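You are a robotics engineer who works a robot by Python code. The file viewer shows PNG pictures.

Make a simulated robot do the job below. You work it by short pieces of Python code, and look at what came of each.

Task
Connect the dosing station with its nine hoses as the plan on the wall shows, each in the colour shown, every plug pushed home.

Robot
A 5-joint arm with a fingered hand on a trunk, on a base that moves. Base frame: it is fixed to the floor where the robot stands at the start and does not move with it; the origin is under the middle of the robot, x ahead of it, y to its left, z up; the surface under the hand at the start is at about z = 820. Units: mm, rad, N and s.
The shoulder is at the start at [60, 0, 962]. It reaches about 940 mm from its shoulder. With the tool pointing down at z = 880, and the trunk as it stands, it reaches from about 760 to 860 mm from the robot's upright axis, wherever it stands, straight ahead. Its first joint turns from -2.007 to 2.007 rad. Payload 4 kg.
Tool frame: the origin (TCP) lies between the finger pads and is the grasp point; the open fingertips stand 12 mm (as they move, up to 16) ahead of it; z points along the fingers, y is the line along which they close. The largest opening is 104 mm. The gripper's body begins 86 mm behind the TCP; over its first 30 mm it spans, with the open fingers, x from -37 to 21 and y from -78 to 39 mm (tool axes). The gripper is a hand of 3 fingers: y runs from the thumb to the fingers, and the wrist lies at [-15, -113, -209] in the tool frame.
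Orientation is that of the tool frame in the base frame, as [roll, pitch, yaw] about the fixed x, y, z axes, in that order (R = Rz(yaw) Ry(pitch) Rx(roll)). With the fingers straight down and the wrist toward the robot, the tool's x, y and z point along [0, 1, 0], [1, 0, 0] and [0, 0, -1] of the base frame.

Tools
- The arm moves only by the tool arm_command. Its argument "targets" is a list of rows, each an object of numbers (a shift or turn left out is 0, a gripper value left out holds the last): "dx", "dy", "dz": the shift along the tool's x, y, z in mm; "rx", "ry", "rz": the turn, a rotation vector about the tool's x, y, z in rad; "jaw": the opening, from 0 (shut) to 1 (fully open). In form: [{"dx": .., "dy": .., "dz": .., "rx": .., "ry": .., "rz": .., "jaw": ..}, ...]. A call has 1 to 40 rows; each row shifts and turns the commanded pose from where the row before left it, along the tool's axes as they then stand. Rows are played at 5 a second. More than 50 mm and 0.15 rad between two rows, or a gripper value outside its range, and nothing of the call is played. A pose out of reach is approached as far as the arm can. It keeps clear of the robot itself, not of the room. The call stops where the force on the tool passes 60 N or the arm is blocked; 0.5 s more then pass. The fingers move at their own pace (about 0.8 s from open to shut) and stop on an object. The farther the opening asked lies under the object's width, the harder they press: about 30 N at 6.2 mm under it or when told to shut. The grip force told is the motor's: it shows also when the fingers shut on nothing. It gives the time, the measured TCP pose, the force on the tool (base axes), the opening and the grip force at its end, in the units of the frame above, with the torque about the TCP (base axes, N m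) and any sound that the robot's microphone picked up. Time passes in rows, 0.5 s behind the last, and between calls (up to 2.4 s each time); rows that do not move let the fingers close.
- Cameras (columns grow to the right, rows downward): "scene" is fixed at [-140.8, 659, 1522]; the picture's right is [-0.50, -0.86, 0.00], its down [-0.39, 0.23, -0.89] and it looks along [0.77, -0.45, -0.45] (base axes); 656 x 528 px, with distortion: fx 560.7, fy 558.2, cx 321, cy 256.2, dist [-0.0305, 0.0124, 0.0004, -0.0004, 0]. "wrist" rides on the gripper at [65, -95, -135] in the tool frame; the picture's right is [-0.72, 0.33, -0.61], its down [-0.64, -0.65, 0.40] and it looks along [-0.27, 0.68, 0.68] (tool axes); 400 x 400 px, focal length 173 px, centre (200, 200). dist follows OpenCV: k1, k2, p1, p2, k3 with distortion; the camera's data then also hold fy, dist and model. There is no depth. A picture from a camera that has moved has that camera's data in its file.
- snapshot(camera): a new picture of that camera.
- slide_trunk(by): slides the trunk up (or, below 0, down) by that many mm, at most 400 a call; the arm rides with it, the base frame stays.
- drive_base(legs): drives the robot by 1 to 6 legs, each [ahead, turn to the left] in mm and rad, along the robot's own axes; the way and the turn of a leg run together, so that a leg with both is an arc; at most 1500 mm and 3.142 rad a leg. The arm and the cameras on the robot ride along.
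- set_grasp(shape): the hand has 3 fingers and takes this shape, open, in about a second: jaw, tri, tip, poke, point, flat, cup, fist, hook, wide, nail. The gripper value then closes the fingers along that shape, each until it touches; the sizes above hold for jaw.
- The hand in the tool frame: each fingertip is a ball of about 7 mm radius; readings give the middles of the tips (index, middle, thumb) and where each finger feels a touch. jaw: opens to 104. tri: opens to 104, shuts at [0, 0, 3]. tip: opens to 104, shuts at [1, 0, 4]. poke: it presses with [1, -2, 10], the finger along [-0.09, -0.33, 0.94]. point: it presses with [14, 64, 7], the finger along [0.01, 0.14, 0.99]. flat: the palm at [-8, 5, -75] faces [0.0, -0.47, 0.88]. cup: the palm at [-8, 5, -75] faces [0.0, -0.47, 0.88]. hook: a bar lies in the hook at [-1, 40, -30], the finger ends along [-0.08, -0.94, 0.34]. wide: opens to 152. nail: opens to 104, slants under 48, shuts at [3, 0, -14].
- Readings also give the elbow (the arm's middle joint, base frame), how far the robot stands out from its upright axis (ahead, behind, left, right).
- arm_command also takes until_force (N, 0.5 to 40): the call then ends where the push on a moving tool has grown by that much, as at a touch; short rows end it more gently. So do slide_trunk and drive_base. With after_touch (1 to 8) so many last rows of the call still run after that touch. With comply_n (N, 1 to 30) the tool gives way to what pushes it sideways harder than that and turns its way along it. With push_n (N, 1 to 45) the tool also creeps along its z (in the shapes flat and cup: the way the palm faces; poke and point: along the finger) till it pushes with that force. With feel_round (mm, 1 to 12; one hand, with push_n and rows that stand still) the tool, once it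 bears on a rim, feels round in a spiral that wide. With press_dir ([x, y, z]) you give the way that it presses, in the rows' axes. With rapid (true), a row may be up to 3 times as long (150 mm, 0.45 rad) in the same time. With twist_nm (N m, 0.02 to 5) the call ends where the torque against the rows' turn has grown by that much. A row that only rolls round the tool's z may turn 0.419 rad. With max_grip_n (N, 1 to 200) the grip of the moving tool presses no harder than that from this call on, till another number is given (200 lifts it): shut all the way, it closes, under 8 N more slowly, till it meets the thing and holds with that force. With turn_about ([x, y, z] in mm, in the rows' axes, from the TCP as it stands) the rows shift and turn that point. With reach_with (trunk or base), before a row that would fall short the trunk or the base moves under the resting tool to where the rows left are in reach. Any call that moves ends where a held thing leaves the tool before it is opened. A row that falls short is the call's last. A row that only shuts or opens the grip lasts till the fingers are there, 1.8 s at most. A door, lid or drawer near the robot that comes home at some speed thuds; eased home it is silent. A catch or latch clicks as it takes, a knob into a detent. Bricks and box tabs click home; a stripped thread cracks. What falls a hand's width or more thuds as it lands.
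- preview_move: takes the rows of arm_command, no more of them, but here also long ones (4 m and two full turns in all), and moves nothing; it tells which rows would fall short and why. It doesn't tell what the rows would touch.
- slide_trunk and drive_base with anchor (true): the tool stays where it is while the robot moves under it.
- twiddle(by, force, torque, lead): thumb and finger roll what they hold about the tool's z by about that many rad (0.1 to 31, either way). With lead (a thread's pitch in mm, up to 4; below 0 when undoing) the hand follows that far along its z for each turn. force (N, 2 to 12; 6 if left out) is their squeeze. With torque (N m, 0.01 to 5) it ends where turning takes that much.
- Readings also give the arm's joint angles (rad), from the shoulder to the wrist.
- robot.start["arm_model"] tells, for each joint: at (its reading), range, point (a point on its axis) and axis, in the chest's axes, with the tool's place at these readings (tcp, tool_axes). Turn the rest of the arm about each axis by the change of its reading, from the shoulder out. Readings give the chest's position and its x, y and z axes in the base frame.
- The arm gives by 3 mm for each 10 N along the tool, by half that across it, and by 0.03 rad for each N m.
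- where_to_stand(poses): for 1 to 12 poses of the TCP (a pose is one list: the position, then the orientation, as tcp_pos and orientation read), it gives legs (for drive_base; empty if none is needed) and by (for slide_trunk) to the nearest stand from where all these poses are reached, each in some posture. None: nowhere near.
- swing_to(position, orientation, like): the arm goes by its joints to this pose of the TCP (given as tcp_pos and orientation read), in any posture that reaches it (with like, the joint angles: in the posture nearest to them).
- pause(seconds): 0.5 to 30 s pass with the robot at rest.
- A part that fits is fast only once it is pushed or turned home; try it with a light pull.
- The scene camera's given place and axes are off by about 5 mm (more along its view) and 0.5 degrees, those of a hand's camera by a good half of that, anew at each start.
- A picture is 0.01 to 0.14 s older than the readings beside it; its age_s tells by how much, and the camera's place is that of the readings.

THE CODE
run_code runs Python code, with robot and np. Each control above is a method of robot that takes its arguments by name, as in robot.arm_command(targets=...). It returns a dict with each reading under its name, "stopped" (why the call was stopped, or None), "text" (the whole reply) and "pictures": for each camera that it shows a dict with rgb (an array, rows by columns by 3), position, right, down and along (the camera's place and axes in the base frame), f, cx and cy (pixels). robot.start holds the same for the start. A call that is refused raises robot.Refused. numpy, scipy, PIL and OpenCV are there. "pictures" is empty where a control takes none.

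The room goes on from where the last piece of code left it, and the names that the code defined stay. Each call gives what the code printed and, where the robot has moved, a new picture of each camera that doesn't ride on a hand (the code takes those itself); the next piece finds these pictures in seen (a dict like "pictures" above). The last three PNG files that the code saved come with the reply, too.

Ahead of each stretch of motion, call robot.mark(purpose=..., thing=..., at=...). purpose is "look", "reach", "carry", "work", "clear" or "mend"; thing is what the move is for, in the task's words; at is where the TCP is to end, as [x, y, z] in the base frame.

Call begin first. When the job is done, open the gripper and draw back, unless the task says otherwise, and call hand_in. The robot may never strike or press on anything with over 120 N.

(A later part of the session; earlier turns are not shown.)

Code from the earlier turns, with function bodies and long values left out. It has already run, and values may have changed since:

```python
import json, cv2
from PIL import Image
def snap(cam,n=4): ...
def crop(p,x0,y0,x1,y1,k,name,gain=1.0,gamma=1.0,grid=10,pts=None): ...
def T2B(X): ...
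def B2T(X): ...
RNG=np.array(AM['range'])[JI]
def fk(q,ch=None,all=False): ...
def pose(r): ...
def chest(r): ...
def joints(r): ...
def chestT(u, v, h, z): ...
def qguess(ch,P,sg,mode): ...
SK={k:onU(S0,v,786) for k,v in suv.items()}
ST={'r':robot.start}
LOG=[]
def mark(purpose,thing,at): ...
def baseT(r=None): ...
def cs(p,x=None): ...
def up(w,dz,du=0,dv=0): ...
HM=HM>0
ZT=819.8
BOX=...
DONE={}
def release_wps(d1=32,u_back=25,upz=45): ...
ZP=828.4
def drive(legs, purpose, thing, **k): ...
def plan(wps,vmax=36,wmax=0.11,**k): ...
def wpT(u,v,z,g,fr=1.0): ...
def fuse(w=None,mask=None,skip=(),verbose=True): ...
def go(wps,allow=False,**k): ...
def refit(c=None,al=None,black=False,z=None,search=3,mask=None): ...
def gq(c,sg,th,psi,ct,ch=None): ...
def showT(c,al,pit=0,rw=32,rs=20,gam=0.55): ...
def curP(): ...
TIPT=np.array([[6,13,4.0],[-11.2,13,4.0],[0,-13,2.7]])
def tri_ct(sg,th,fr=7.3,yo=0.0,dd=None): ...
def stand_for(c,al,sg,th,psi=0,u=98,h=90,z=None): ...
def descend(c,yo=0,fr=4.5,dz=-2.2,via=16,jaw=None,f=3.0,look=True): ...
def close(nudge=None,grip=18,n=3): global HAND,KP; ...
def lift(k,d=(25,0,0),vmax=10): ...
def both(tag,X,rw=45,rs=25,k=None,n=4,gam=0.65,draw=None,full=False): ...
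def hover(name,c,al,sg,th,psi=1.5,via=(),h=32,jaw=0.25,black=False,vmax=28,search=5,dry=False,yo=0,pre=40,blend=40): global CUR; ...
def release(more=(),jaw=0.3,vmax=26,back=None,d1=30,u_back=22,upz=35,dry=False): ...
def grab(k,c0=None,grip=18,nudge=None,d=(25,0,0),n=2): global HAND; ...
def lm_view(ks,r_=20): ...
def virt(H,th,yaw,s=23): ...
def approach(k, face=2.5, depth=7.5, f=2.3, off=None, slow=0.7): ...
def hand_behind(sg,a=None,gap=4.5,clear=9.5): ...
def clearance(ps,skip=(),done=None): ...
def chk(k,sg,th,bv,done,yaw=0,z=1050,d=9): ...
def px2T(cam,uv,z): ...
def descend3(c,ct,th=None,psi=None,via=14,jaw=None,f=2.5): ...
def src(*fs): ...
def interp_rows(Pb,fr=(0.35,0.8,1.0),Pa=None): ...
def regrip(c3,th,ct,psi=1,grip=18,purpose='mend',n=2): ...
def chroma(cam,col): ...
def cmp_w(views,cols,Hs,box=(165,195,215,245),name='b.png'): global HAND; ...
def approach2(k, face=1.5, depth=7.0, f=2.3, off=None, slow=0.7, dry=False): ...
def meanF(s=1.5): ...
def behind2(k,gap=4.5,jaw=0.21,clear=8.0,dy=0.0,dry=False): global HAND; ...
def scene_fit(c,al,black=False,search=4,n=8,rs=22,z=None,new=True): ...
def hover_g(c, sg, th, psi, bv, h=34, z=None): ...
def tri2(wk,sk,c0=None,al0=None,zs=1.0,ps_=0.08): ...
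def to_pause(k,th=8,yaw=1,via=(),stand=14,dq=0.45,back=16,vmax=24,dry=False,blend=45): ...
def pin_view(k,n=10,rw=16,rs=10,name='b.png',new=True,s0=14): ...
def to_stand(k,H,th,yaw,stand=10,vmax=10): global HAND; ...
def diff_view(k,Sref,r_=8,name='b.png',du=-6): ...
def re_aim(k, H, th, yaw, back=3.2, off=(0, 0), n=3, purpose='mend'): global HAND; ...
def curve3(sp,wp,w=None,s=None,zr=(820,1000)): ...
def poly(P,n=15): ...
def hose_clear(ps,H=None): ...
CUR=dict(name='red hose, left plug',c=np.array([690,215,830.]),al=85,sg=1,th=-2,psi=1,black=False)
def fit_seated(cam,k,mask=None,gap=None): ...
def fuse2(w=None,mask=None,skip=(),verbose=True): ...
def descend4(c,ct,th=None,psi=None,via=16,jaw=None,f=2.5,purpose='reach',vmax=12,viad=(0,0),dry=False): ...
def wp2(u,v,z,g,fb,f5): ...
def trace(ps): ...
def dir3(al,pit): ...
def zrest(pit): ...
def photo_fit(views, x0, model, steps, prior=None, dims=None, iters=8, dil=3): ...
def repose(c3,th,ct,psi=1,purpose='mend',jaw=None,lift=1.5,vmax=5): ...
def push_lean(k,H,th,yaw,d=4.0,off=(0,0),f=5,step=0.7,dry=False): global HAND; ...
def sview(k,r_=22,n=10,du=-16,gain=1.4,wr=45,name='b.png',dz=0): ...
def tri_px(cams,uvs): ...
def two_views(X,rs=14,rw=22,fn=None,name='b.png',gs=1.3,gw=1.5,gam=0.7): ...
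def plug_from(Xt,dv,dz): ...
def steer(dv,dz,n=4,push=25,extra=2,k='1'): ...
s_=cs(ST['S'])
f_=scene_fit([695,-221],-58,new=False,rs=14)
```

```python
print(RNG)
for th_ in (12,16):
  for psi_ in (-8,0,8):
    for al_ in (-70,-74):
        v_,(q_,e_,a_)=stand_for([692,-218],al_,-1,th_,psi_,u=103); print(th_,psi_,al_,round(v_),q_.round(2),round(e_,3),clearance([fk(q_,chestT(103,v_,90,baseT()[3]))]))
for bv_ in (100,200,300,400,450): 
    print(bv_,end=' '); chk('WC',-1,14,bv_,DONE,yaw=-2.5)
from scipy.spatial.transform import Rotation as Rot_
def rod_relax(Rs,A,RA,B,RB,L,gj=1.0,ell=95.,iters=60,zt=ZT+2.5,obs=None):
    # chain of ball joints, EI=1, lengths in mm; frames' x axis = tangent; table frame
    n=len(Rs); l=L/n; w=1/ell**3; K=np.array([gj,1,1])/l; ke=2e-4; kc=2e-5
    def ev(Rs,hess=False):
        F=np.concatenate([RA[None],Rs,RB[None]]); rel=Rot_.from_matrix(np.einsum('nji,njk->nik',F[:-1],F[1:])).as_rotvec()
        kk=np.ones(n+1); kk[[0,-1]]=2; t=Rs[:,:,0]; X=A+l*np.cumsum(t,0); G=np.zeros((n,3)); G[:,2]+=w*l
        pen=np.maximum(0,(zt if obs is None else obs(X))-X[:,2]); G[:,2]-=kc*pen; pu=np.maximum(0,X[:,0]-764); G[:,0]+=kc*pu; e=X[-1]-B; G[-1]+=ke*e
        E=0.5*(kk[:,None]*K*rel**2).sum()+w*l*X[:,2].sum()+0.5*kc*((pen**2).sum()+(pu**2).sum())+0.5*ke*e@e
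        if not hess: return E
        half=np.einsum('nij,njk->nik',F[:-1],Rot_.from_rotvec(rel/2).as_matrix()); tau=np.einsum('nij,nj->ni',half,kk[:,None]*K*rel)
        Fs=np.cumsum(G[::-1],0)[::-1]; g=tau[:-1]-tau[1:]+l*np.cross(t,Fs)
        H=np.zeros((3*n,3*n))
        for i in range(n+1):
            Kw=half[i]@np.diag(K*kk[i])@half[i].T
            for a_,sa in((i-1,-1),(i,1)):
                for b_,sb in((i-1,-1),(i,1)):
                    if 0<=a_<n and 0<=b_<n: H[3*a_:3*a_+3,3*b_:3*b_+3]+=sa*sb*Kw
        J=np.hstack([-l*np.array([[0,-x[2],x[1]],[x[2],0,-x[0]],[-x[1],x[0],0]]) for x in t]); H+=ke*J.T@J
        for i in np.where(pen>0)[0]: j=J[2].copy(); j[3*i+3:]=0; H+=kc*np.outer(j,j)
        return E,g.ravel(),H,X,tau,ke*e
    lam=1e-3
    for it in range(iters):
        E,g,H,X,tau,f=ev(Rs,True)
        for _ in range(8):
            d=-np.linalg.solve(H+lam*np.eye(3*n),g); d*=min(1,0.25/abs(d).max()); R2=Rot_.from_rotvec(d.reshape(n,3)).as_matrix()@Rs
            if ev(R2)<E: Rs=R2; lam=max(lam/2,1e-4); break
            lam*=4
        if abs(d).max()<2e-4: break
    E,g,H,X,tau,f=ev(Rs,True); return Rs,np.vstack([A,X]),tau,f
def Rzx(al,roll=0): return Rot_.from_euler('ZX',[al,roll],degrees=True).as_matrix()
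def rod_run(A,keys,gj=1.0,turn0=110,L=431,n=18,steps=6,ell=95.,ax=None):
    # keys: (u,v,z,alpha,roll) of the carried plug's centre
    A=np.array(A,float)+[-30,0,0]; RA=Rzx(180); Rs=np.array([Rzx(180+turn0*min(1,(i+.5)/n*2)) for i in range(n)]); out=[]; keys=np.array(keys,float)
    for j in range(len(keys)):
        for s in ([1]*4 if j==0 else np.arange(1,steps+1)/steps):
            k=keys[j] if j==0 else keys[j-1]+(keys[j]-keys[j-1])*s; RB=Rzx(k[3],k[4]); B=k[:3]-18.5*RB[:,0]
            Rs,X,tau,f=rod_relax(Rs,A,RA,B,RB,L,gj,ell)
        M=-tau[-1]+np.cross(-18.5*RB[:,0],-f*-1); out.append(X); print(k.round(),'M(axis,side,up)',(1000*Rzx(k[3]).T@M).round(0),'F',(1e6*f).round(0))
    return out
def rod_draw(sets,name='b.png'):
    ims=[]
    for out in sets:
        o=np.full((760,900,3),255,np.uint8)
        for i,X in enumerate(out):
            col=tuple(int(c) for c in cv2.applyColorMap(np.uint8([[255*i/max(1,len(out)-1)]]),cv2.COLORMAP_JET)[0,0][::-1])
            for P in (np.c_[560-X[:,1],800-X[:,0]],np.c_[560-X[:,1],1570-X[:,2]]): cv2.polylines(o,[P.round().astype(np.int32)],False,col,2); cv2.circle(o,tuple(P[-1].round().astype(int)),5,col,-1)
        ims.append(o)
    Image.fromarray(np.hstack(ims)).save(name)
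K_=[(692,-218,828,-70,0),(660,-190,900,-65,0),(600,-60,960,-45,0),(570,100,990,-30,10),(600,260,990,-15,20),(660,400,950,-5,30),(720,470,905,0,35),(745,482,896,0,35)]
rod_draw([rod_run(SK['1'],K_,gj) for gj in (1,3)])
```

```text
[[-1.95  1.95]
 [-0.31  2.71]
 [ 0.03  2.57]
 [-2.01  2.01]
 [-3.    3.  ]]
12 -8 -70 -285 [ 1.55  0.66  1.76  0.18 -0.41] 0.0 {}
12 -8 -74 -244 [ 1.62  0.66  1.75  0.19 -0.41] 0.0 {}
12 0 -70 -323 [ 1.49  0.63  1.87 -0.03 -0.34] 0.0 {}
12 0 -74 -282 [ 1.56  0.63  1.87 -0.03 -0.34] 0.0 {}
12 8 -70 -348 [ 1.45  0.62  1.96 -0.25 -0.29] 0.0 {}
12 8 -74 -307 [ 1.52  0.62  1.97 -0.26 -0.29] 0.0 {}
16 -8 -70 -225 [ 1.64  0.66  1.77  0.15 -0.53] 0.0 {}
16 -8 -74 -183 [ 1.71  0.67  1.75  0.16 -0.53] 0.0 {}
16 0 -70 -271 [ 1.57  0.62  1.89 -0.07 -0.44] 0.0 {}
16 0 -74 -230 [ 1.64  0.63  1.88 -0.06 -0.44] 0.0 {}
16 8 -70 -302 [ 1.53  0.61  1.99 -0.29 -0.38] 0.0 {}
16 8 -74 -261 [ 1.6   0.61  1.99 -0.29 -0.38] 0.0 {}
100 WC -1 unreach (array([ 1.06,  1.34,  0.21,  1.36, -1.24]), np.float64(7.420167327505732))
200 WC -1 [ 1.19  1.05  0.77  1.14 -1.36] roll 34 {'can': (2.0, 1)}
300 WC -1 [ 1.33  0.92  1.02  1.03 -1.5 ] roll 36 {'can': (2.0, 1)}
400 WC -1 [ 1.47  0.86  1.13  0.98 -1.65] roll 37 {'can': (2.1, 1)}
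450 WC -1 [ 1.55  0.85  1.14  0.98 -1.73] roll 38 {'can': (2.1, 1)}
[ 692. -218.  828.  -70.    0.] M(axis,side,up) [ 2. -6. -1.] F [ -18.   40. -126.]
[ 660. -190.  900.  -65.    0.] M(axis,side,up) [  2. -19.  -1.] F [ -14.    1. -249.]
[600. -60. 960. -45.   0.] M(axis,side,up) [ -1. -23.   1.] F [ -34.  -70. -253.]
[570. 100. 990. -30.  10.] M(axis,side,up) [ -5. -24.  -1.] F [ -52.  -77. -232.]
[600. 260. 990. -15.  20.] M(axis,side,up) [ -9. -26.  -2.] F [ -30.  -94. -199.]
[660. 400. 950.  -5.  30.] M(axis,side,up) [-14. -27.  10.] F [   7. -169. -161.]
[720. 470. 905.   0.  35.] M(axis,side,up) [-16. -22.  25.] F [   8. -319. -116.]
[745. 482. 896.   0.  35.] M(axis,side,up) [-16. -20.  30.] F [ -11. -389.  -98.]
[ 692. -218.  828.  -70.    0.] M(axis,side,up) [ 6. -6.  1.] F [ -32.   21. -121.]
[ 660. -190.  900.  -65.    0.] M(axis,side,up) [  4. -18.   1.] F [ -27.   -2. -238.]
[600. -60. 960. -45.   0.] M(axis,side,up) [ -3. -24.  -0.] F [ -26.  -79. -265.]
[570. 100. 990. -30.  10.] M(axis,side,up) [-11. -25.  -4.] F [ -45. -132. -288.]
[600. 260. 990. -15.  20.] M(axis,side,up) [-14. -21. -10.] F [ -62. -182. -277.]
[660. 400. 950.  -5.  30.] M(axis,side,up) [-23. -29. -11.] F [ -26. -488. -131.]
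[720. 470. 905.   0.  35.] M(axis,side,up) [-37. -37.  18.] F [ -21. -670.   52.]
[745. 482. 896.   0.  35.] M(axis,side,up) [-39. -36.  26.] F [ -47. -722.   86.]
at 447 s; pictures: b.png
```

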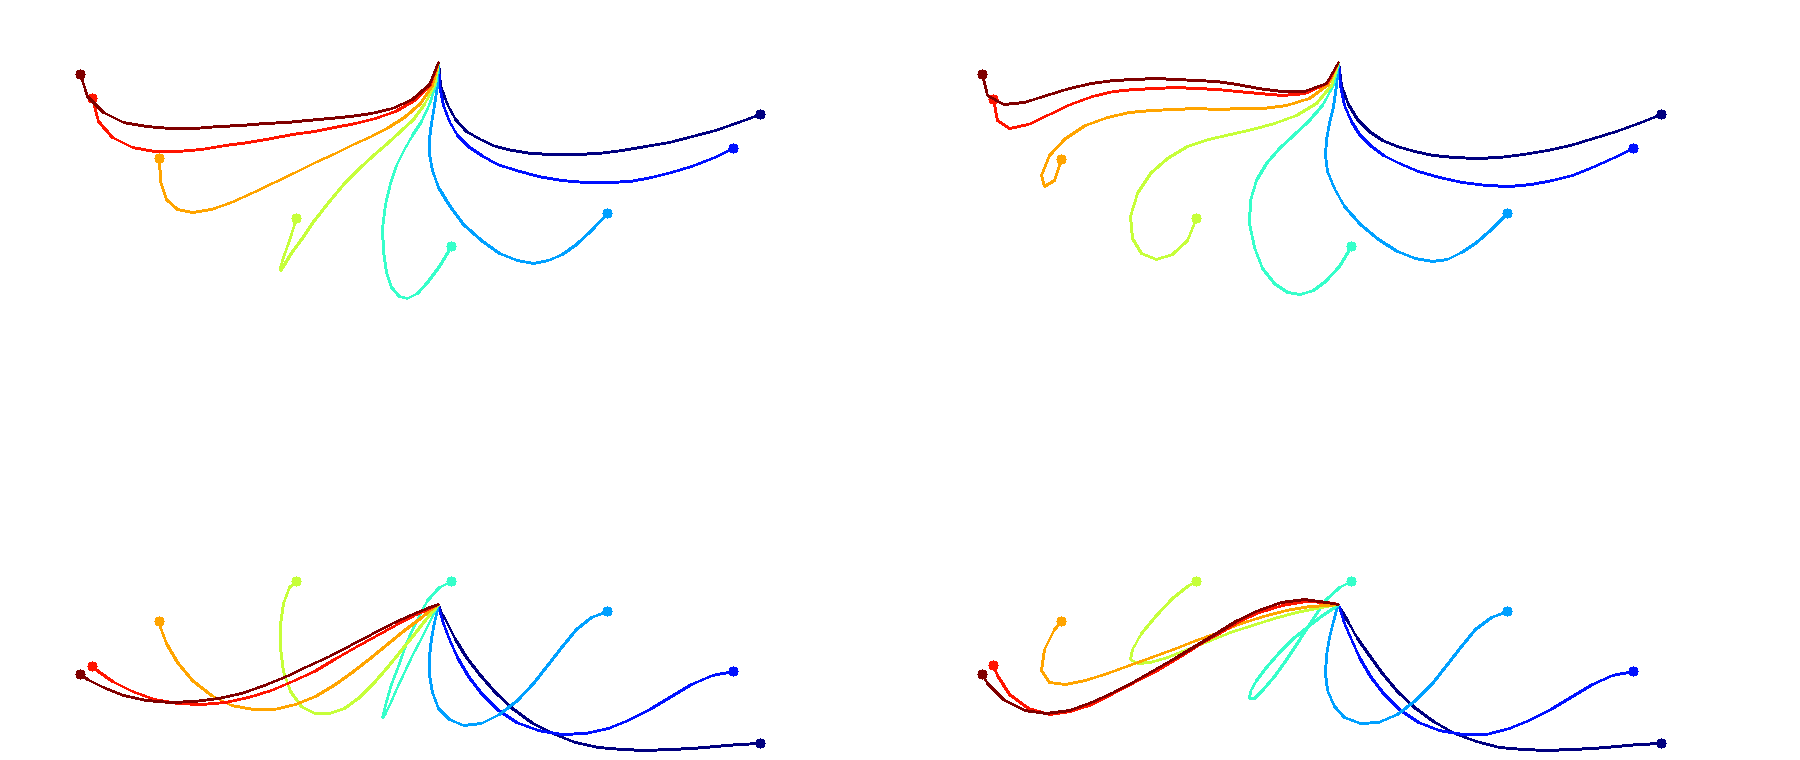

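```python
def plog(t0,t1):
    for r_ in LOG:
        if t0<=r_['t']<=t1:
            p_,R_=pose(r_); print(r_['t'],r_['shape'],B2T(p_).round(1),'w',r_['width'],'gf',r_['gripper_force'],'F',B2T(r_['force']).round(0),r_['fingertips'],r_.get('touch'),'q5',round(joints(r_)[4],2),'x',B2T(R_[:,0]).round(2))
plog(0,42); print(); plog(205,227); print(); plog(312,334)
print(tri_ct(-1,12,4.5),tri_ct(-1,12,7.3),tri_ct(1,3,4.3),TIPT)
```

```text
2.5 jaw [ 640.    58.8 1010. ] w 28.9 gf 0.2 F [-1. -0. -0.] [[5.7, 20.8, 4.3], [-11.4, 20.7, 4.9], [-0.1, -21.4, 3.5]] None q5 -0.1 x [-0.2   0.98 -0.  ]
11.5 jaw [ 639.3   65.8 1010.7] w 28.9 gf 0.1 F [-0. -0.  0.] [[5.7, 20.8, 4.3], [-11.4, 20.7, 4.9], [-0.1, -21.4, 3.5]] None q5 -0.19 x [-0.21  0.98 -0.  ]
16.4 jaw [ 640.7   62.5 1010.2] w 28.9 gf 0.1 F [ 1.  1. -0.] [[5.7, 20.8, 4.3], [-11.4, 20.7, 4.9], [-0.1, -21.4, 3.5]] None q5 -0.51 x [-0.2   0.98 -0.01]
19.2 jaw [680.4  41.4 866.5] w 21.2 gf 0.0 F [-0. -0. -1.] [[6.0, 19.3, 3.7], [-11.5, 19.1, 3.9], [0.4, -20.1, 3.4]] None q5 -0.42 x [ 0.01  0.96 -0.28]
21.5 jaw [680.2  42.5 833.8] w 21.7 gf 0.0 F [-0. -0.  1.] [[6.0, 19.3, 3.7], [-11.5, 19.1, 3.9], [-0.5, -19.2, 3.2]] [None, None, [3.2, -23.1, 12.2]] q5 -0.41 x [ 0.03  0.96 -0.27]
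23.8 jaw [681.6  42.8 835.4] w 7.4 gf 24.5 F [-0.  1.  4.] [[13.6, 6.0, 3.2], [-10.0, 13.2, 4.0], [-1.6, -12.7, 3.5]] [[12.3, 3.3, 1.7], [-10.3, 9.2, 6.7], [0.3, -8.4, 3.6]] q5 -0.41 x [ 0.    0.97 -0.25]
26.1 jaw [675.8  51.5 893.4] w 7.5 gf 24.9 F [ 0.  0. -0.] [[4.1, 9.2, 3.0], [-10.3, 12.7, 3.8], [-3.9, -11.0, 1.7]] [[3.0, 6.8, 4.1], [-10.8, 9.1, 4.5], [-3.6, -7.3, 3.5]] q5 -0.41 x [-0.01  0.97 -0.25]
29.8 jaw [706.2 242.6 896.4] w 7.5 gf 25.1 F [ 0. -0.  0.] [[4.1, 9.2, 3.0], [-10.3, 12.7, 3.8], [-5.2, -10.9, 1.5]] [[3.5, 7.2, 4.8], [-10.8, 8.6, 5.8], [-3.9, -7.3, 2.9]] q5 -1.68 x [-0.93 -0.17 -0.31]
32.5 jaw [736.8 244.6 896.5] w 7.5 gf 24.6 F [ 1.  1. -1.] [[4.1, 9.2, 3.0], [-10.3, 12.7, 3.8], [-5.2, -10.9, 1.5]] [[2.7, 7.0, 3.9], [-11.5, 8.5, 6.1], [-4.7, -6.7, 3.3]] q5 -1.68 x [-0.93 -0.17 -0.34]
37.8 jaw [741.3 244.6 896.9] w 7.5 gf 24.6 F [-3.  1.  1.] [[4.1, 9.2, 3.0], [-10.3, 12.7, 3.8], [-5.2, -10.9, 1.5]] [[3.0, 6.9, 4.6], [-10.1, 8.9, 6.5], [-4.1, -7.5, 2.9]] q5 -1.68 x [-0.93 -0.17 -0.33]
41.6 jaw [746.4 244.6 897.8] w 7.6 gf 24.8 F [-23.   2.   1.] [[4.1, 9.2, 3.0], [-10.7, 12.4, 4.1], [-3.5, -10.3, 1.1]] [[2.8, 6.8, 4.0], [-9.8, 8.2, 6.0], [-3.4, -6.7, 3.9]] q5 -1.68 x [-0.93 -0.17 -0.33]

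205.5 jaw [652.7  40.5 866.7] w 25.1 gf 0.1 F [ 1.  1. -1.] [[5.6, 20.2, 3.6], [-11.0, 19.6, 4.6], [-0.6, -21.3, 3.7]] None q5 -0.38 x [-0.12  0.96 -0.25]
207.6 jaw [652.2  43.8 833.3] w 25.2 gf 0.0 F [-0. -1.  2.] [[5.6, 20.2, 3.6], [-11.0, 19.6, 4.6], [-0.6, -21.3, 3.7]] [[9.0, 20.9, 11.3], None, [2.6, -23.6, 11.7]] q5 -0.38 x [-0.12  0.96 -0.24]
208.5 jaw [652.8  46.3 833.8] w 12.6 gf 12.0 F [ 2. -1.  3.] [[6.9, 12.5, 5.1], [-11.9, 12.1, 3.4], [-0.3, -18.7, 3.2]] [[8.5, 10.7, 10.1], None, [0.2, -10.9, 4.5]] q5 -0.37 x [-0.12  0.96 -0.24]
209.6 jaw [651.8  45.5 833.3] w 11.4 gf 15.6 F [0. 0. 3.] [[6.2, 11.8, 4.4], [-10.5, 11.1, 4.2], [-0.4, -13.8, 2.5]] [[6.2, 8.4, 3.3], [-10.9, 6.0, 4.9], [0.2, -9.2, 3.2]] q5 -0.38 x [-0.12  0.96 -0.24]
210.9 jaw [657.7  53.6 862.4] w 0.2 gf 7.1 F [1. 0. 0.] [[6.4, 7.3, 5.4], [-10.4, 4.6, 3.9], [-0.3, -7.9, 3.2]] None q5 -0.47 x [-0.22  0.93 -0.28]
212.8 jaw [657.9 -88.4 863. ] w 0.2 gf 16.2 F [-1. -1. -0.] [[5.5, 4.2, 4.0], [-11.2, 2.5, 3.4], [-2.2, -1.2, 0.5]] None q5 -0.47 x [-0.23  0.93 -0.28]
215.1 jaw [652.3  50.1 863.5] w 26.6 gf 0.0 F [-0.  1. -1.] [[5.7, 19.5, 3.9], [-11.2, 20.0, 3.7], [0.5, -20.6, 2.6]] None q5 -0.26 x [-0.3   0.94 -0.17]
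217.3 jaw [652.   48.9 832.7] w 26.5 gf 0.0 F [0. 0. 1.] [[5.7, 19.5, 3.9], [-11.2, 20.0, 3.7], [0.5, -20.6, 2.6]] [[10.1, 20.5, 11.7], None, [4.1, -25.2, 12.4]] q5 -0.27 x [-0.3   0.94 -0.17]
218.4 jaw [652.   49.  832.8] w 12.1 gf 18.0 F [-1.  0.  2.] [[5.8, 13.4, 4.1], [-11.3, 12.1, 3.6], [0.3, -13.6, 3.1]] [[6.4, 8.6, 4.5], [-11.3, 6.7, 5.6], [0.2, -9.1, 2.9]] q5 -0.27 x [-0.3   0.94 -0.17]
219.8 jaw [651.4  53.4 857.3] w 11.6 gf 17.8 F [ 0. -0. -0.] [[5.0, 13.4, 3.3], [-11.3, 12.1, 3.6], [0.6, -12.5, 3.1]] [[5.0, 8.5, 3.0], [-9.9, 7.4, 4.9], [-0.5, -9.7, 2.4]] q5 -0.27 x [-0.31  0.94 -0.17]
223.3 jaw [718.8 125.  883.3] w 11.7 gf 17.6 F [-0.  0. -1.] [[5.0, 13.4, 3.3], [-11.3, 12.1, 3.6], [0.8, -13.5, 2.5]] [[5.3, 9.4, 2.6], [-9.7, 7.4, 4.9], [-0.8, -9.3, 2.8]] q5 -1.41 x [-0.98 -0.11 -0.16]
226.2 jaw [739.6 123.7 881. ] w 10.7 gf 18.1 F [-1.  1.  0.] [[5.9, 12.8, 3.5], [-9.7, 11.8, 4.2], [0.8, -13.5, 2.5]] [[6.1, 9.3, 4.1], [-10.7, 6.7, 6.1], [0.8, -7.6, 3.0]] q5 -1.51 x [-0.97 -0.19 -0.18]

314.9 jaw [672.8 -47.9 863.7] w 22.6 gf 0.0 F [-0.  1. -0.] [[6.3, 18.7, 3.9], [-10.7, 18.9, 3.7], [-0.7, -19.4, 2.6]] None q5 -0.11 x [-0.42  0.9  -0.07]
316.8 jaw [670.3 -48.3 836.8] w 23.5 gf 0.1 F [-0.  0.  0.] [[6.3, 18.7, 3.9], [-10.7, 18.9, 3.7], [0.8, -20.2, 3.1]] None q5 -0.12 x [-0.43  0.9  -0.08]
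319.1 jaw [669.7 -48.2 835.1] w 6.1 gf 15.5 F [0. 1. 1.] [[8.4, 8.5, 4.1], [-11.2, 10.1, 3.7], [-2.6, -15.4, 2.8]] [[6.4, 4.6, 4.1], [-10.5, 5.5, 5.3], [-2.4, -9.9, 3.8]] q5 -0.12 x [-0.43  0.9  -0.08]
320.3 jaw [669.8 -48.4 834.6] w 27.0 gf 0.1 F [ 0. -0. -1.] [[5.4, 20.3, 3.9], [-10.9, 19.8, 3.6], [-0.2, -20.2, 3.5]] None q5 -0.12 x [-0.43  0.9  -0.08]
322.7 jaw [672.5 -53.  835.4] w 5.5 gf 17.6 F [ 0.  0. -0.] [[7.7, 8.2, 5.3], [-11.8, 10.9, 3.9], [-0.4, -16.2, 4.0]] [[7.7, 4.5, 4.2], [-11.9, 6.0, 4.8], [0.1, -11.4, 2.0]] q5 -0.02 x [-0.35  0.94 -0.02]
324.5 jaw [672.9 -53.6 866.6] w 5.3 gf 18.3 F [0. 0. 0.] [[6.2, 10.0, 4.7], [-11.8, 10.9, 3.9], [-0.1, -15.7, 2.5]] [[6.3, 6.8, 4.3], [-12.0, 6.7, 4.9], [-0.6, -11.2, 3.4]] q5 -0.02 x [-0.35  0.94 -0.02]
326.2 jaw [673.6  47.7 864.2] w 5.3 gf 18.1 F [-1.  1. -1.] [[6.2, 10.0, 4.7], [-11.8, 10.9, 3.9], [0.2, -14.5, 2.5]] [[6.2, 6.0, 4.1], [-11.8, 6.1, 5.4], [0.3, -11.0, 4.4]] q5 -0.02 x [-0.35  0.94 -0.02]
330.4 jaw [718.7  55.6 882.4] w 5.3 gf 18.1 F [ 0.  0. -0.] [[6.2, 10.0, 4.7], [-11.8, 10.9, 3.9], [0.2, -14.5, 2.5]] [[5.9, 5.8, 4.5], [-10.9, 6.1, 4.6], [-0.9, -11.2, 3.0]] q5 -1.39 x [-0.97 -0.21 -0.16]
333.3 jaw [740.2  55.3 882.8] w 5.3 gf 17.7 F [-1. -1. -0.] [[6.2, 10.0, 4.7], [-11.8, 10.9, 3.9], [1.2, -15.0, 3.6]] [[6.3, 6.6, 3.6], [-11.4, 5.8, 4.8], [0.4, -10.3, 3.3]] q5 -1.38 x [-0.96 -0.18 -0.2 ]
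[-3.   -0.7   6.52] [-5.74 -0.7   7.1 ] [-1.75 -0.7   4.68] [[  6.   13.    4. ]
 [-11.2  13.    4. ]
 [  0.  -13.    2.7]]
at 447 s; pictures: none, as the robot has not moved
```

```python
print(ST['r']['stands out'],baseT())
s_=cs(ST['S'])
for px,z in (((548,279),800),((548,279),700),((618,238),800),((655,330),800),((530,385),0),((545,400),0)): print(px,z,px2T(s_,px,z))
for th_,al_ in ((10,-68),(10,-71),(11,-70)):
    v_,(q_,e_,a_)=stand_for([692,-218],al_,-1,th_,0,u=103); print(th_,al_,round(v_),q_.round(2))
K_=[(692,-218,828,-70,0),(680,-215,880,-70,0),(620,-180,985,-40,5),(620,-40,985,-40,5),(620,100,985,-40,5),(620,220,985,-40,5),(620,340,985,-40,5),(670,430,950,-15,25),(720,475,905,0,35),(745,482,896,0,35)]
rod_draw([rod_run(SK['1'],K_,gj) for gj in (1,3)])
Image.fromarray(np.clip(s_['rgb']*1.3,0,255).astype(np.uint8)).resize((1312,1056)).save('a.png')
```

```text
[286.0, 286.0, 326.0, 702.0] (np.float64(100.10021963975709), np.float64(187.088417674832), np.float64(89.96620653588336), np.float64(1050.2))
(548, 279) 800 [[ 577.07 -613.34  800.  ]]
(548, 279) 700 [[ 663.31 -791.64  700.  ]]
(618, 238) 800 [[  579.43 -1017.53   800.  ]]
(655, 330) 800 [[ 289.95 -582.37  800.  ]]
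(530, 385) 0 [[  821.9  -1152.62     0.  ]]
(545, 400) 0 [[  731.39 -1116.79     0.  ]]
10 -68 -372 [ 1.41  0.64  1.84 -0.01 -0.28]
10 -71 -340 [ 1.47  0.64  1.85 -0.01 -0.28]
11 -70 -337 [ 1.47  0.63  1.86 -0.02 -0.31]
[ 692. -218.  828.  -70.    0.] M(axis,side,up) [ 2. -6. -1.] F [ -18.   40. -126.]
[ 680. -215.  880.  -70.    0.] M(axis,side,up) [  2. -16.  -1.] F [ -16.   41. -236.]
[ 620. -180.  985.  -40.    5.] M(axis,side,up) [ -1. -22. -10.] F [  27.   47. -273.]
[620. -40. 985. -40.   5.] M(axis,side,up) [ -2. -24.   3.] F [ -45.  -83. -258.]
[620. 100. 985. -40.   5.] M(axis,side,up) [ -5. -22.   6.] F [-120.  -83. -228.]
[620. 220. 985. -40.   5.] M(axis,side,up) [ -8. -24.  -1.] F [ -92.  -56. -204.]
[620. 340. 985. -40.   5.] M(axis,side,up) [ -9. -34.   0.] F [  11. -187. -181.]
[670. 430. 950. -15.  25.] M(axis,side,up) [-14. -31.  19.] F [  46. -279. -150.]
[720. 475. 905.   0.  35.] M(axis,side,up) [-16. -22.  28.] F [  14. -351. -112.]
[745. 482. 896.   0.  35.] M(axis,side,up) [-16. -20.  30.] F [ -11. -389.  -98.]
[ 692. -218.  828.  -70.    0.] M(axis,side,up) [ 6. -6.  1.] F [ -32.   21. -121.]
[ 680. -215.  880.  -70.    0.] M(axis,side,up) [  5. -16.   2.] F [ -31.   29. -227.]
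[ 620. -180.  985.  -40.    5.] M(axis,side,up) [ -2. -22. -10.] F [  30.   45. -278.]
[620. -40. 985. -40.   5.] M(axis,side,up) [ -4. -26.   1.] F [ -28.  -99. -278.]
[620. 100. 985. -40.   5.] M(axis,side,up) [ -9. -27.   5.] F [ -96. -151. -284.]
[620. 220. 985. -40.   5.] M(axis,side,up) [-12. -23.  -3.] F [-135. -124. -278.]
[620. 340. 985. -40.   5.] M(axis,side,up) [-14. -22. -18.] F [ -79. -235. -241.]
[670. 430. 950. -15.  25.] M(axis,side,up) [-26. -39.  -6.] F [  -3. -610.  -80.]
[720. 475. 905.   0.  35.] M(axis,side,up) [-38. -38.  21.] F [ -12. -699.   58.]
[745. 482. 896.   0.  35.] M(axis,side,up) [-39. -36.  26.] F [ -47. -723.   86.]
at 447 s; pictures: b.png, a.png
```

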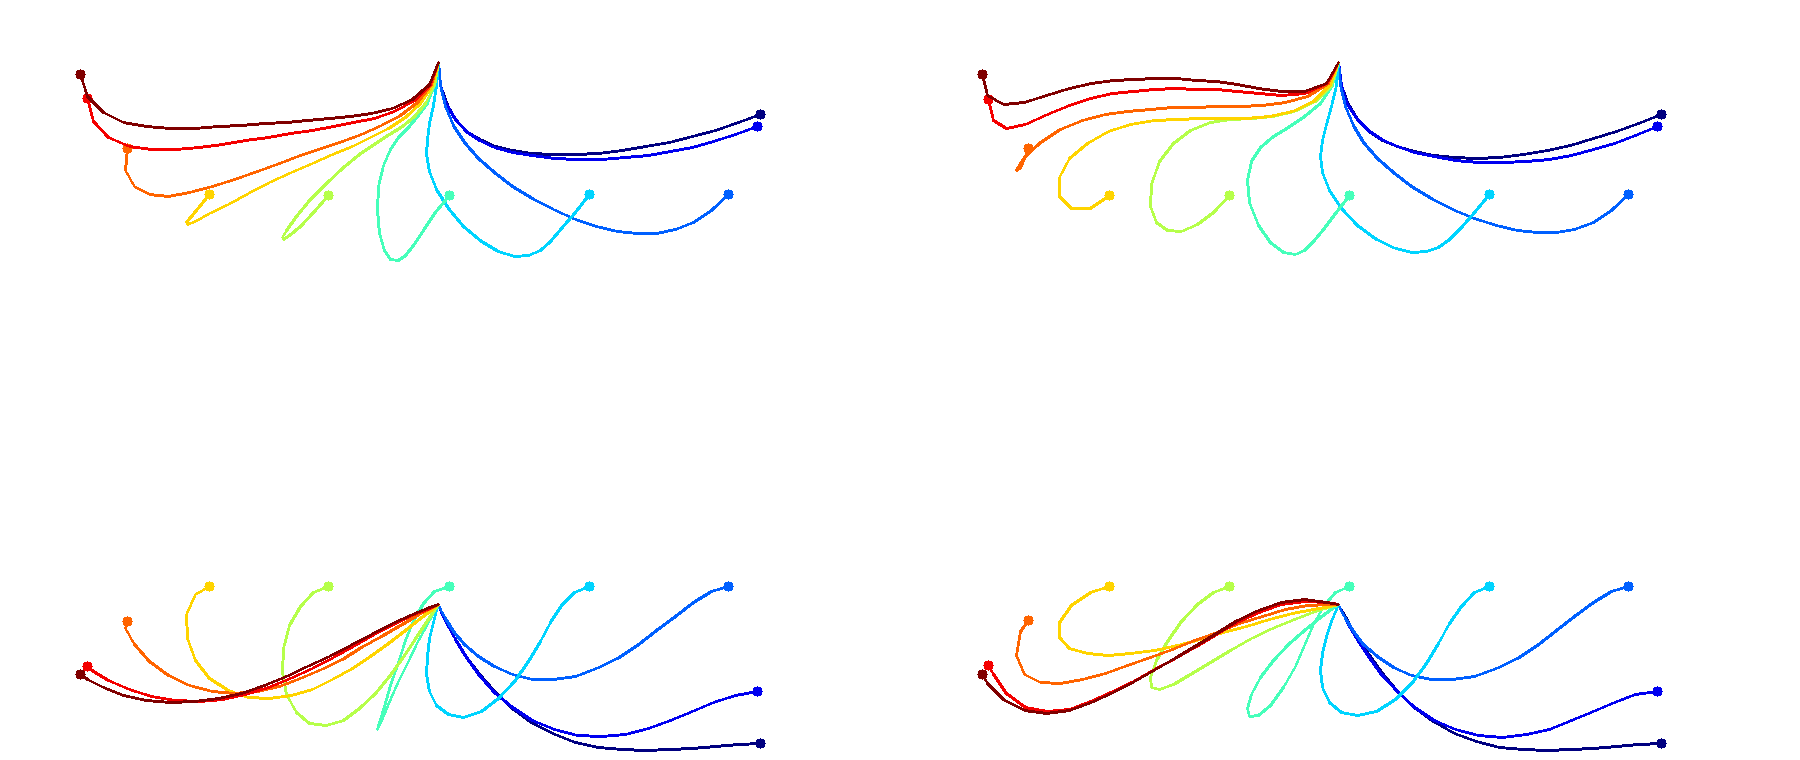

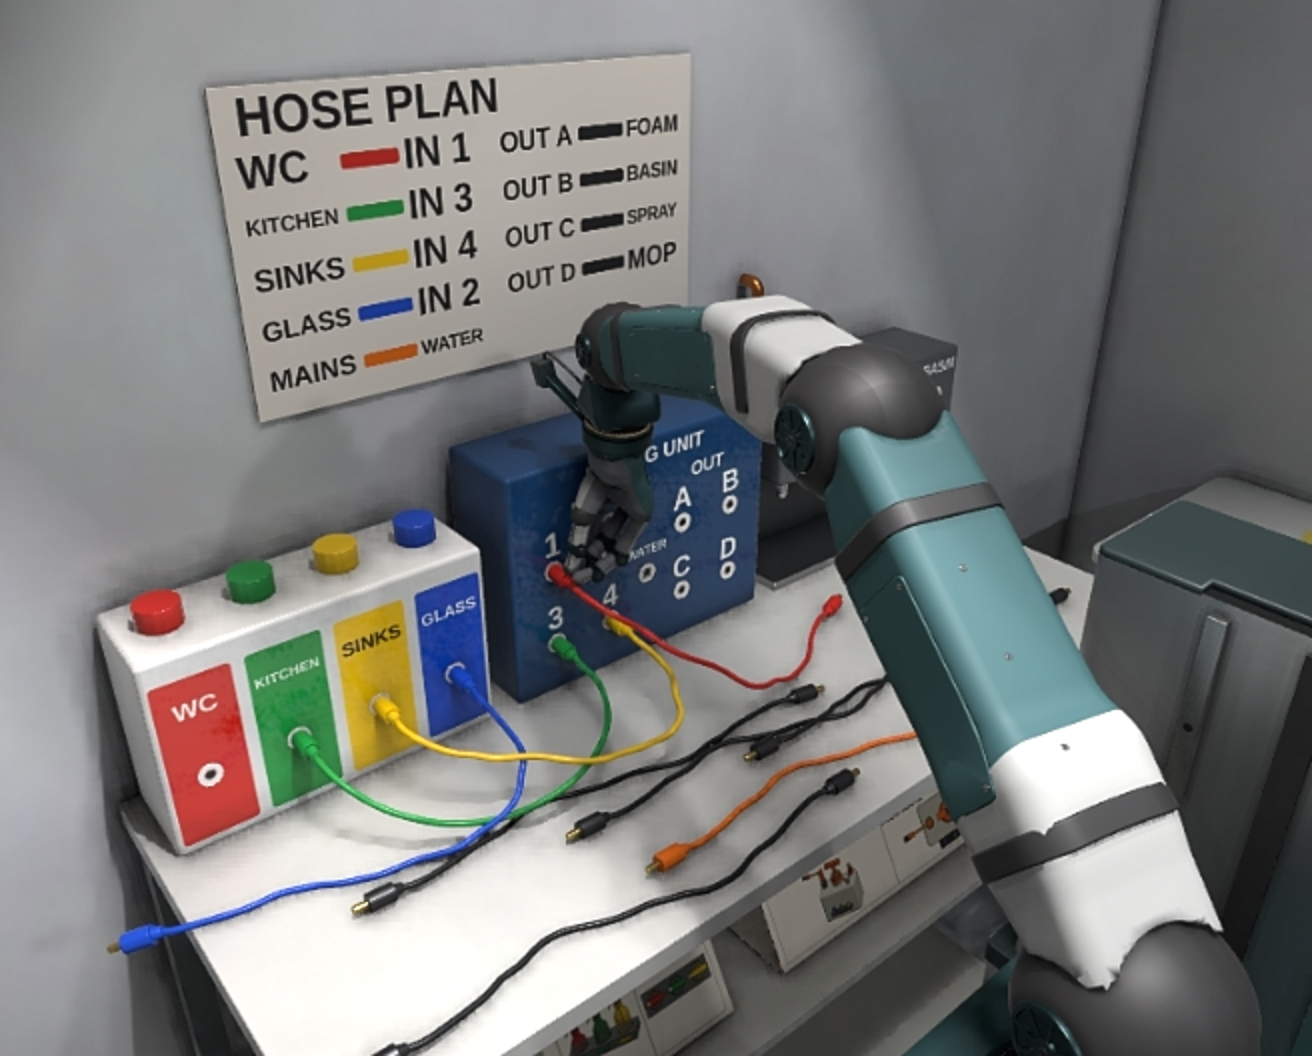

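```python
c_=np.array([692,-218,ZP]); bv_=-338
g_=hover_g(c_,-1,10,0,bv_,h=36)
release(more=[up(g_,135,-25,0)],jaw=0.24,d1=20,u_back=35,upz=25,vmax=30,dry=True)
release(more=[up(g_,135,-25,0)],jaw=0.24,d1=20,u_back=35,upz=25,vmax=30)
drive([[bv_-baseT()[1],0]],'reach','red hose, free plug')
CUR=dict(CUR,name='red hose, free plug',c=c_,al=-71,sg=-1,th=10,psi=0,black=False,k='WC')
f_=scene_fit(c_,-71,rs=14)
```

```text
hand yaw -71.3 q [ 1.47  0.57  1.84  0.07 -0.28]
{} 23 [ 665.96  311.33 1005.45]
{} 23 [ 665.96  311.33 1005.45]
t 452.5 stop None tcpT [ 667.19  313.32 1004.2 ] F_T [ 0.1  -0.02 -0.7 ] Tq [0.   0.02 0.04] w 26.4 gf 0.0 tips [[6.1, 19.5, 3.9], [-11.2, 20.3, 3.9], [-0.1, -21.4, 2.3]] q [ 1.46  0.28  1.84  0.34 -0.28] base [103.78 188.64] 89.9 cz 1049.7 {"joints allow a turn about the tool's z of": [0.0, 0.0]}
t 455.6 stop None tcpT [ 667.64 -211.93 1003.3 ] F_T [ 0.4  -0.67 -0.5 ] Tq [-0.02  0.    0.  ] w 26.4 gf 0.0 tips [[6.1, 19.5, 3.9], [-11.2, 20.3, 3.9], [-0.1, -21.4, 2.3]] q [ 1.46  0.28  1.84  0.34 -0.28] base [ 102.94 -341.67] 90.5 cz 1048.9 {}
planned [ 100.9  -338.     89.97 1049.7 ] got [ 103.26 -343.54   90.48 1048.9 ]
[ 692.71 -218.16  828.4 ] -72.5 6.3
at 456 s; pictures: scene, b.png
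```

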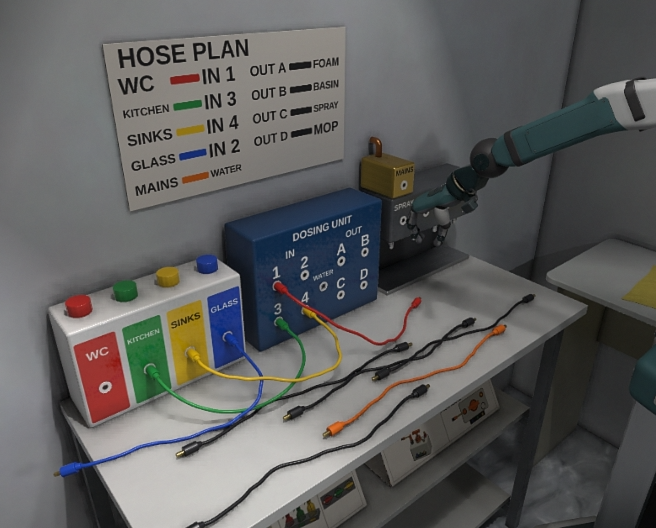

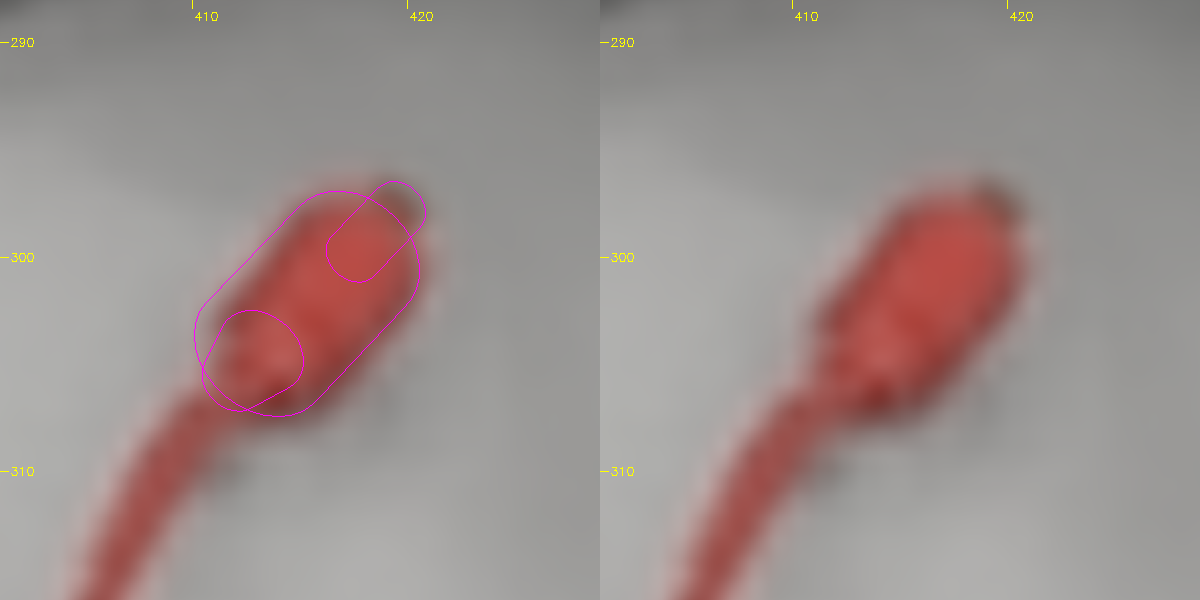

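```python
SC_FREE=snap('scene',16)
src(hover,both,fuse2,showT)
c_=np.array([692.7,-218.2,ZP]); CUR['c']=c_
g_=hover_g(c_,-1,10,0,baseT()[1],h=36); mark('reach',CUR['name'],g_[:3])
r_=go([up(g_,50,-6),g_],vmax=30,blend=30,ease=3)
both('hover',T2B(c_),n=8); fuse2(mask=HM); o_=refit(c_,-72)
```

```text
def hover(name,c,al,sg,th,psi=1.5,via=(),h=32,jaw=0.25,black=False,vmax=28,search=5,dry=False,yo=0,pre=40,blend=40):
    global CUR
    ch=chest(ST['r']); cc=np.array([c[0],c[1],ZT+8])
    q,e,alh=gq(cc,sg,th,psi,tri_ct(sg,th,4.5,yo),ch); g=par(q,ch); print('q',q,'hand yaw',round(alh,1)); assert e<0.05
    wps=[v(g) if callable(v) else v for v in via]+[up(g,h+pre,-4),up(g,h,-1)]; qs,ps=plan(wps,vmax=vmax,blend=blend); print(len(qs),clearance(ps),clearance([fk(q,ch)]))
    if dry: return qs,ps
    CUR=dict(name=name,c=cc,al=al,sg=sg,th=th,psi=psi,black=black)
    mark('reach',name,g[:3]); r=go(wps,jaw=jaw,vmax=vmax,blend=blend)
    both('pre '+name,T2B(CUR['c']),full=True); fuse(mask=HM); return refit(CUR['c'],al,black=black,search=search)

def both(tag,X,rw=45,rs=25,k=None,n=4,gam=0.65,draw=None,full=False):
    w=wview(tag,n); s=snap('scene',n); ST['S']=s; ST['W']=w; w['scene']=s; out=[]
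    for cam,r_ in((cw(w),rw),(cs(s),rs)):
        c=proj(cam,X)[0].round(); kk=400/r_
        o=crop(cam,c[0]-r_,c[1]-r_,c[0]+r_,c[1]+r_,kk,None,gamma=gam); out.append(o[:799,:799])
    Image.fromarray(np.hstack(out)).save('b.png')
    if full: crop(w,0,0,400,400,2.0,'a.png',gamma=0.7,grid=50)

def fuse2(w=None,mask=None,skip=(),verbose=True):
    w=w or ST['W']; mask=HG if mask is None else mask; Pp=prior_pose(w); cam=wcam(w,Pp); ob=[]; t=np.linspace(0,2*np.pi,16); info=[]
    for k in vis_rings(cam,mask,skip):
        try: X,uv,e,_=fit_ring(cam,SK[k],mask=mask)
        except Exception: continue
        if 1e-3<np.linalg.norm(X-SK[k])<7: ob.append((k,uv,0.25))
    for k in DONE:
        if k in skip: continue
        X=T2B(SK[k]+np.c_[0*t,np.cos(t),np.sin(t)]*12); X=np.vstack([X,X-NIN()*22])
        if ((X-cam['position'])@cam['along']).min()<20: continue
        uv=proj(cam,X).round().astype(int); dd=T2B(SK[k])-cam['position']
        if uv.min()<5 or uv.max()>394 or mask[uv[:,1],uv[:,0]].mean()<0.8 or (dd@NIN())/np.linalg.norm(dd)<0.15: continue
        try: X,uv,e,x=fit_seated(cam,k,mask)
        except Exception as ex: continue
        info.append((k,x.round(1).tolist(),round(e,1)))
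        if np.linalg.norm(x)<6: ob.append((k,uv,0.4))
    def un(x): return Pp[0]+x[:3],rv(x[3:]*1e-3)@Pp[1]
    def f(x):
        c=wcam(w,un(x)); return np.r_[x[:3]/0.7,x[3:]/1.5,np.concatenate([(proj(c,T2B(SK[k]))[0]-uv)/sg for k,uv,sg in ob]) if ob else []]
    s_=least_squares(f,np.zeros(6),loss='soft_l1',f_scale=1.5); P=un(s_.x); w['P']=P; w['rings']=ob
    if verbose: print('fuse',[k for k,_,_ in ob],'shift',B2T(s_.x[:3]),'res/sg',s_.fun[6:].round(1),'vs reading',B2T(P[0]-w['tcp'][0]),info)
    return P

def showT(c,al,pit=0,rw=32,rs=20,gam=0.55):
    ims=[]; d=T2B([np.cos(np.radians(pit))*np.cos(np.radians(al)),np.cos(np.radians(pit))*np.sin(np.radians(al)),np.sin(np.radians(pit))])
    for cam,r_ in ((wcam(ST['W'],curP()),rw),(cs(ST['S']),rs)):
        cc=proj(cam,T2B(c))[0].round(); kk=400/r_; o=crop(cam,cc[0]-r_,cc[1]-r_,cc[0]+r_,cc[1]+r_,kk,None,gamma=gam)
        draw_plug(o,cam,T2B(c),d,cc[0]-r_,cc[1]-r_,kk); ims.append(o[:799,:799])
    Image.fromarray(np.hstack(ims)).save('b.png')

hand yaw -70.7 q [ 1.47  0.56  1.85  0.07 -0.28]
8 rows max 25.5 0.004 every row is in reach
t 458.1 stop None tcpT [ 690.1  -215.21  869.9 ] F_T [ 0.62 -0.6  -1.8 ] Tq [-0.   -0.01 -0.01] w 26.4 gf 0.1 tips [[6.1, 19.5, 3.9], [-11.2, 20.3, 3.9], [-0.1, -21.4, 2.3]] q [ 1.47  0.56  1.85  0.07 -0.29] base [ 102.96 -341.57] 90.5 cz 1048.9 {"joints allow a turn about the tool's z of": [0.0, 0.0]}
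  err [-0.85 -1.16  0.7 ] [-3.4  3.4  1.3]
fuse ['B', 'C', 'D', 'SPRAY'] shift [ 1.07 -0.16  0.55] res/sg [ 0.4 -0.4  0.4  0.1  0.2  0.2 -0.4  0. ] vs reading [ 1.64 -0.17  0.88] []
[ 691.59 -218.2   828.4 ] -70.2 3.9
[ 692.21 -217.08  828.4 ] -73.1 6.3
at 458 s; pictures: scene, b.png
```

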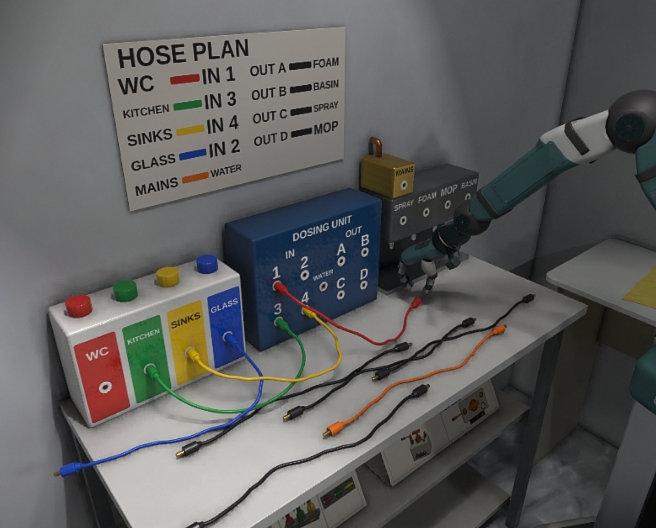

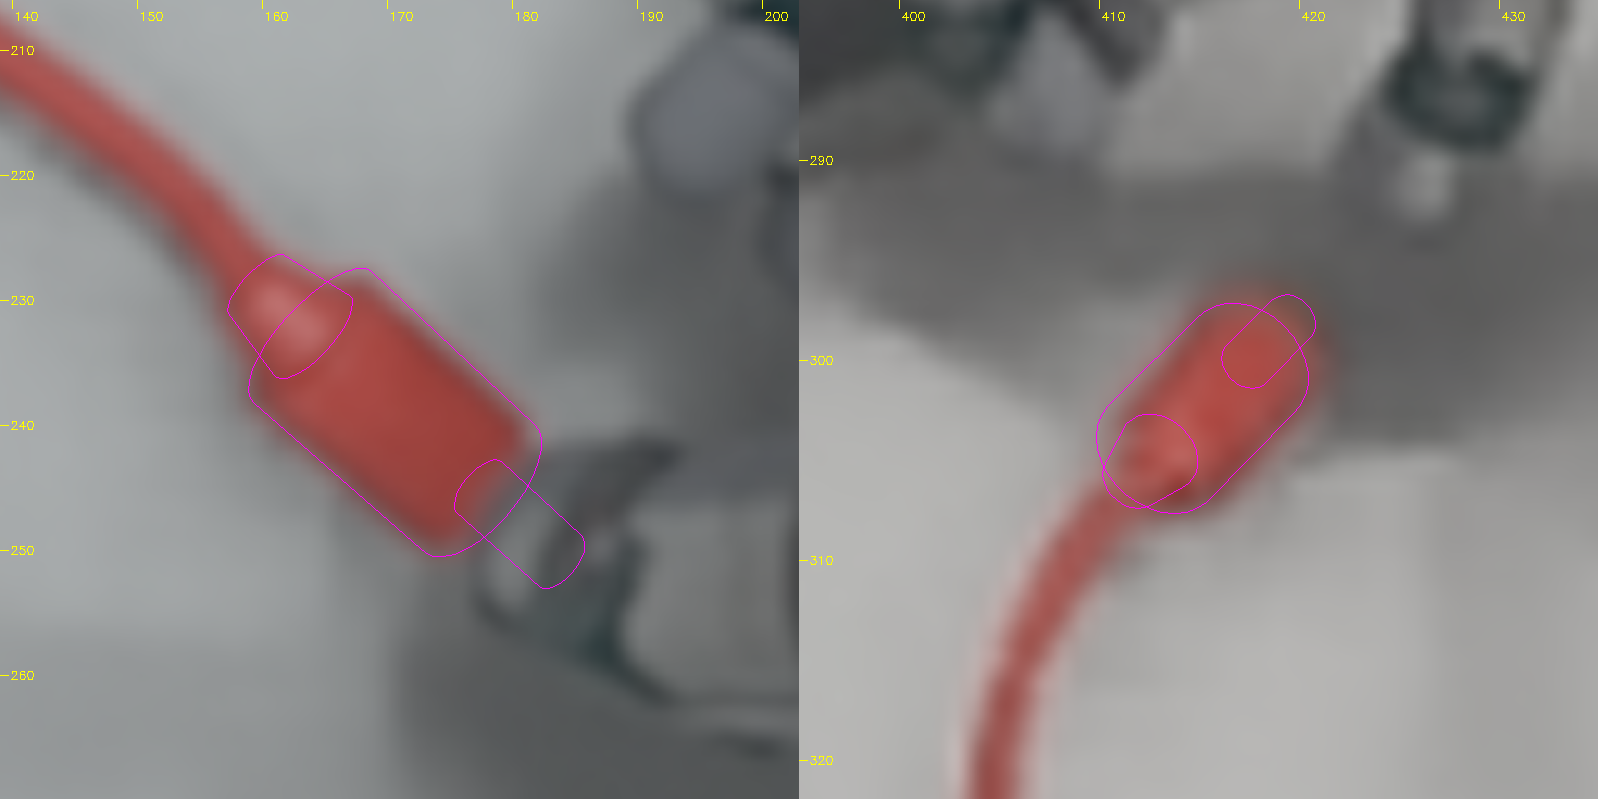

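```python
def fkoff(): return B2T(curP()[0]-fk(joints(ST['r']),chest(ST['r']))[0])
print(fkoff(),tri_ct(-1,10,4.5))
c_=np.array([691.6,-218.1,ZP]); CUR['al']=-70.2
r_=descend(c_-fkoff()*[1,1,0],fr=4.5)
p_,R_=curP(); print('true c in tool',R_.T@(T2B(c_)-p_))
```

```text
[1.   0.1  1.17] [-3.2  -0.7   6.15]
t 460.7 stop stopped in row 8: the force on the tool changed by as much as was asked; the commanded pose now lies on the row's line, as far along as the tool got tcpT [ 688.31 -214.33  834.3 ] F_T [-0.14 -0.28  2.9 ] Tq [-0.02 -0.01 -0.02] w 25.7 gf 0.0 tips [[6.1, 19.5, 3.9], [-11.2, 20.3, 3.9], [-0.1, -21.4, 2.3]] q [ 1.47  0.63  1.86 -0.02 -0.28] base [ 102.96 -341.57] 90.5 cz 1048.9 {'touch': [[9.4, 20.2, 12.0], None, None], "joints allow a turn about the tool's z of": [0.0, 0.0], 'stopped in row 8': "the force on the tool changed by as much as was asked; the commanded pose now lies on the row's line, as far along as the tool got"}
fuse ['B', 'C', 'D'] shift [ 0.75 -0.18  0.38] res [-0.1 -0.1  0.2  0.1  0.1 -0. ] vs reading [ 1.34  0.41 -0.47]
[ 691.46 -219.53  828.4 ] -71.3 4.0
[ 692.18 -216.71  828.4 ] -72.7 5.7
plug in tool: wrist fit [-4.85 -0.16  6.37] given [-3.34 -0.53  6.1 ] want [-3.2  -0.7   6.15]
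true c in tool [-3.58  0.44  6.14]
at 461 s; pictures: scene, b.png
```

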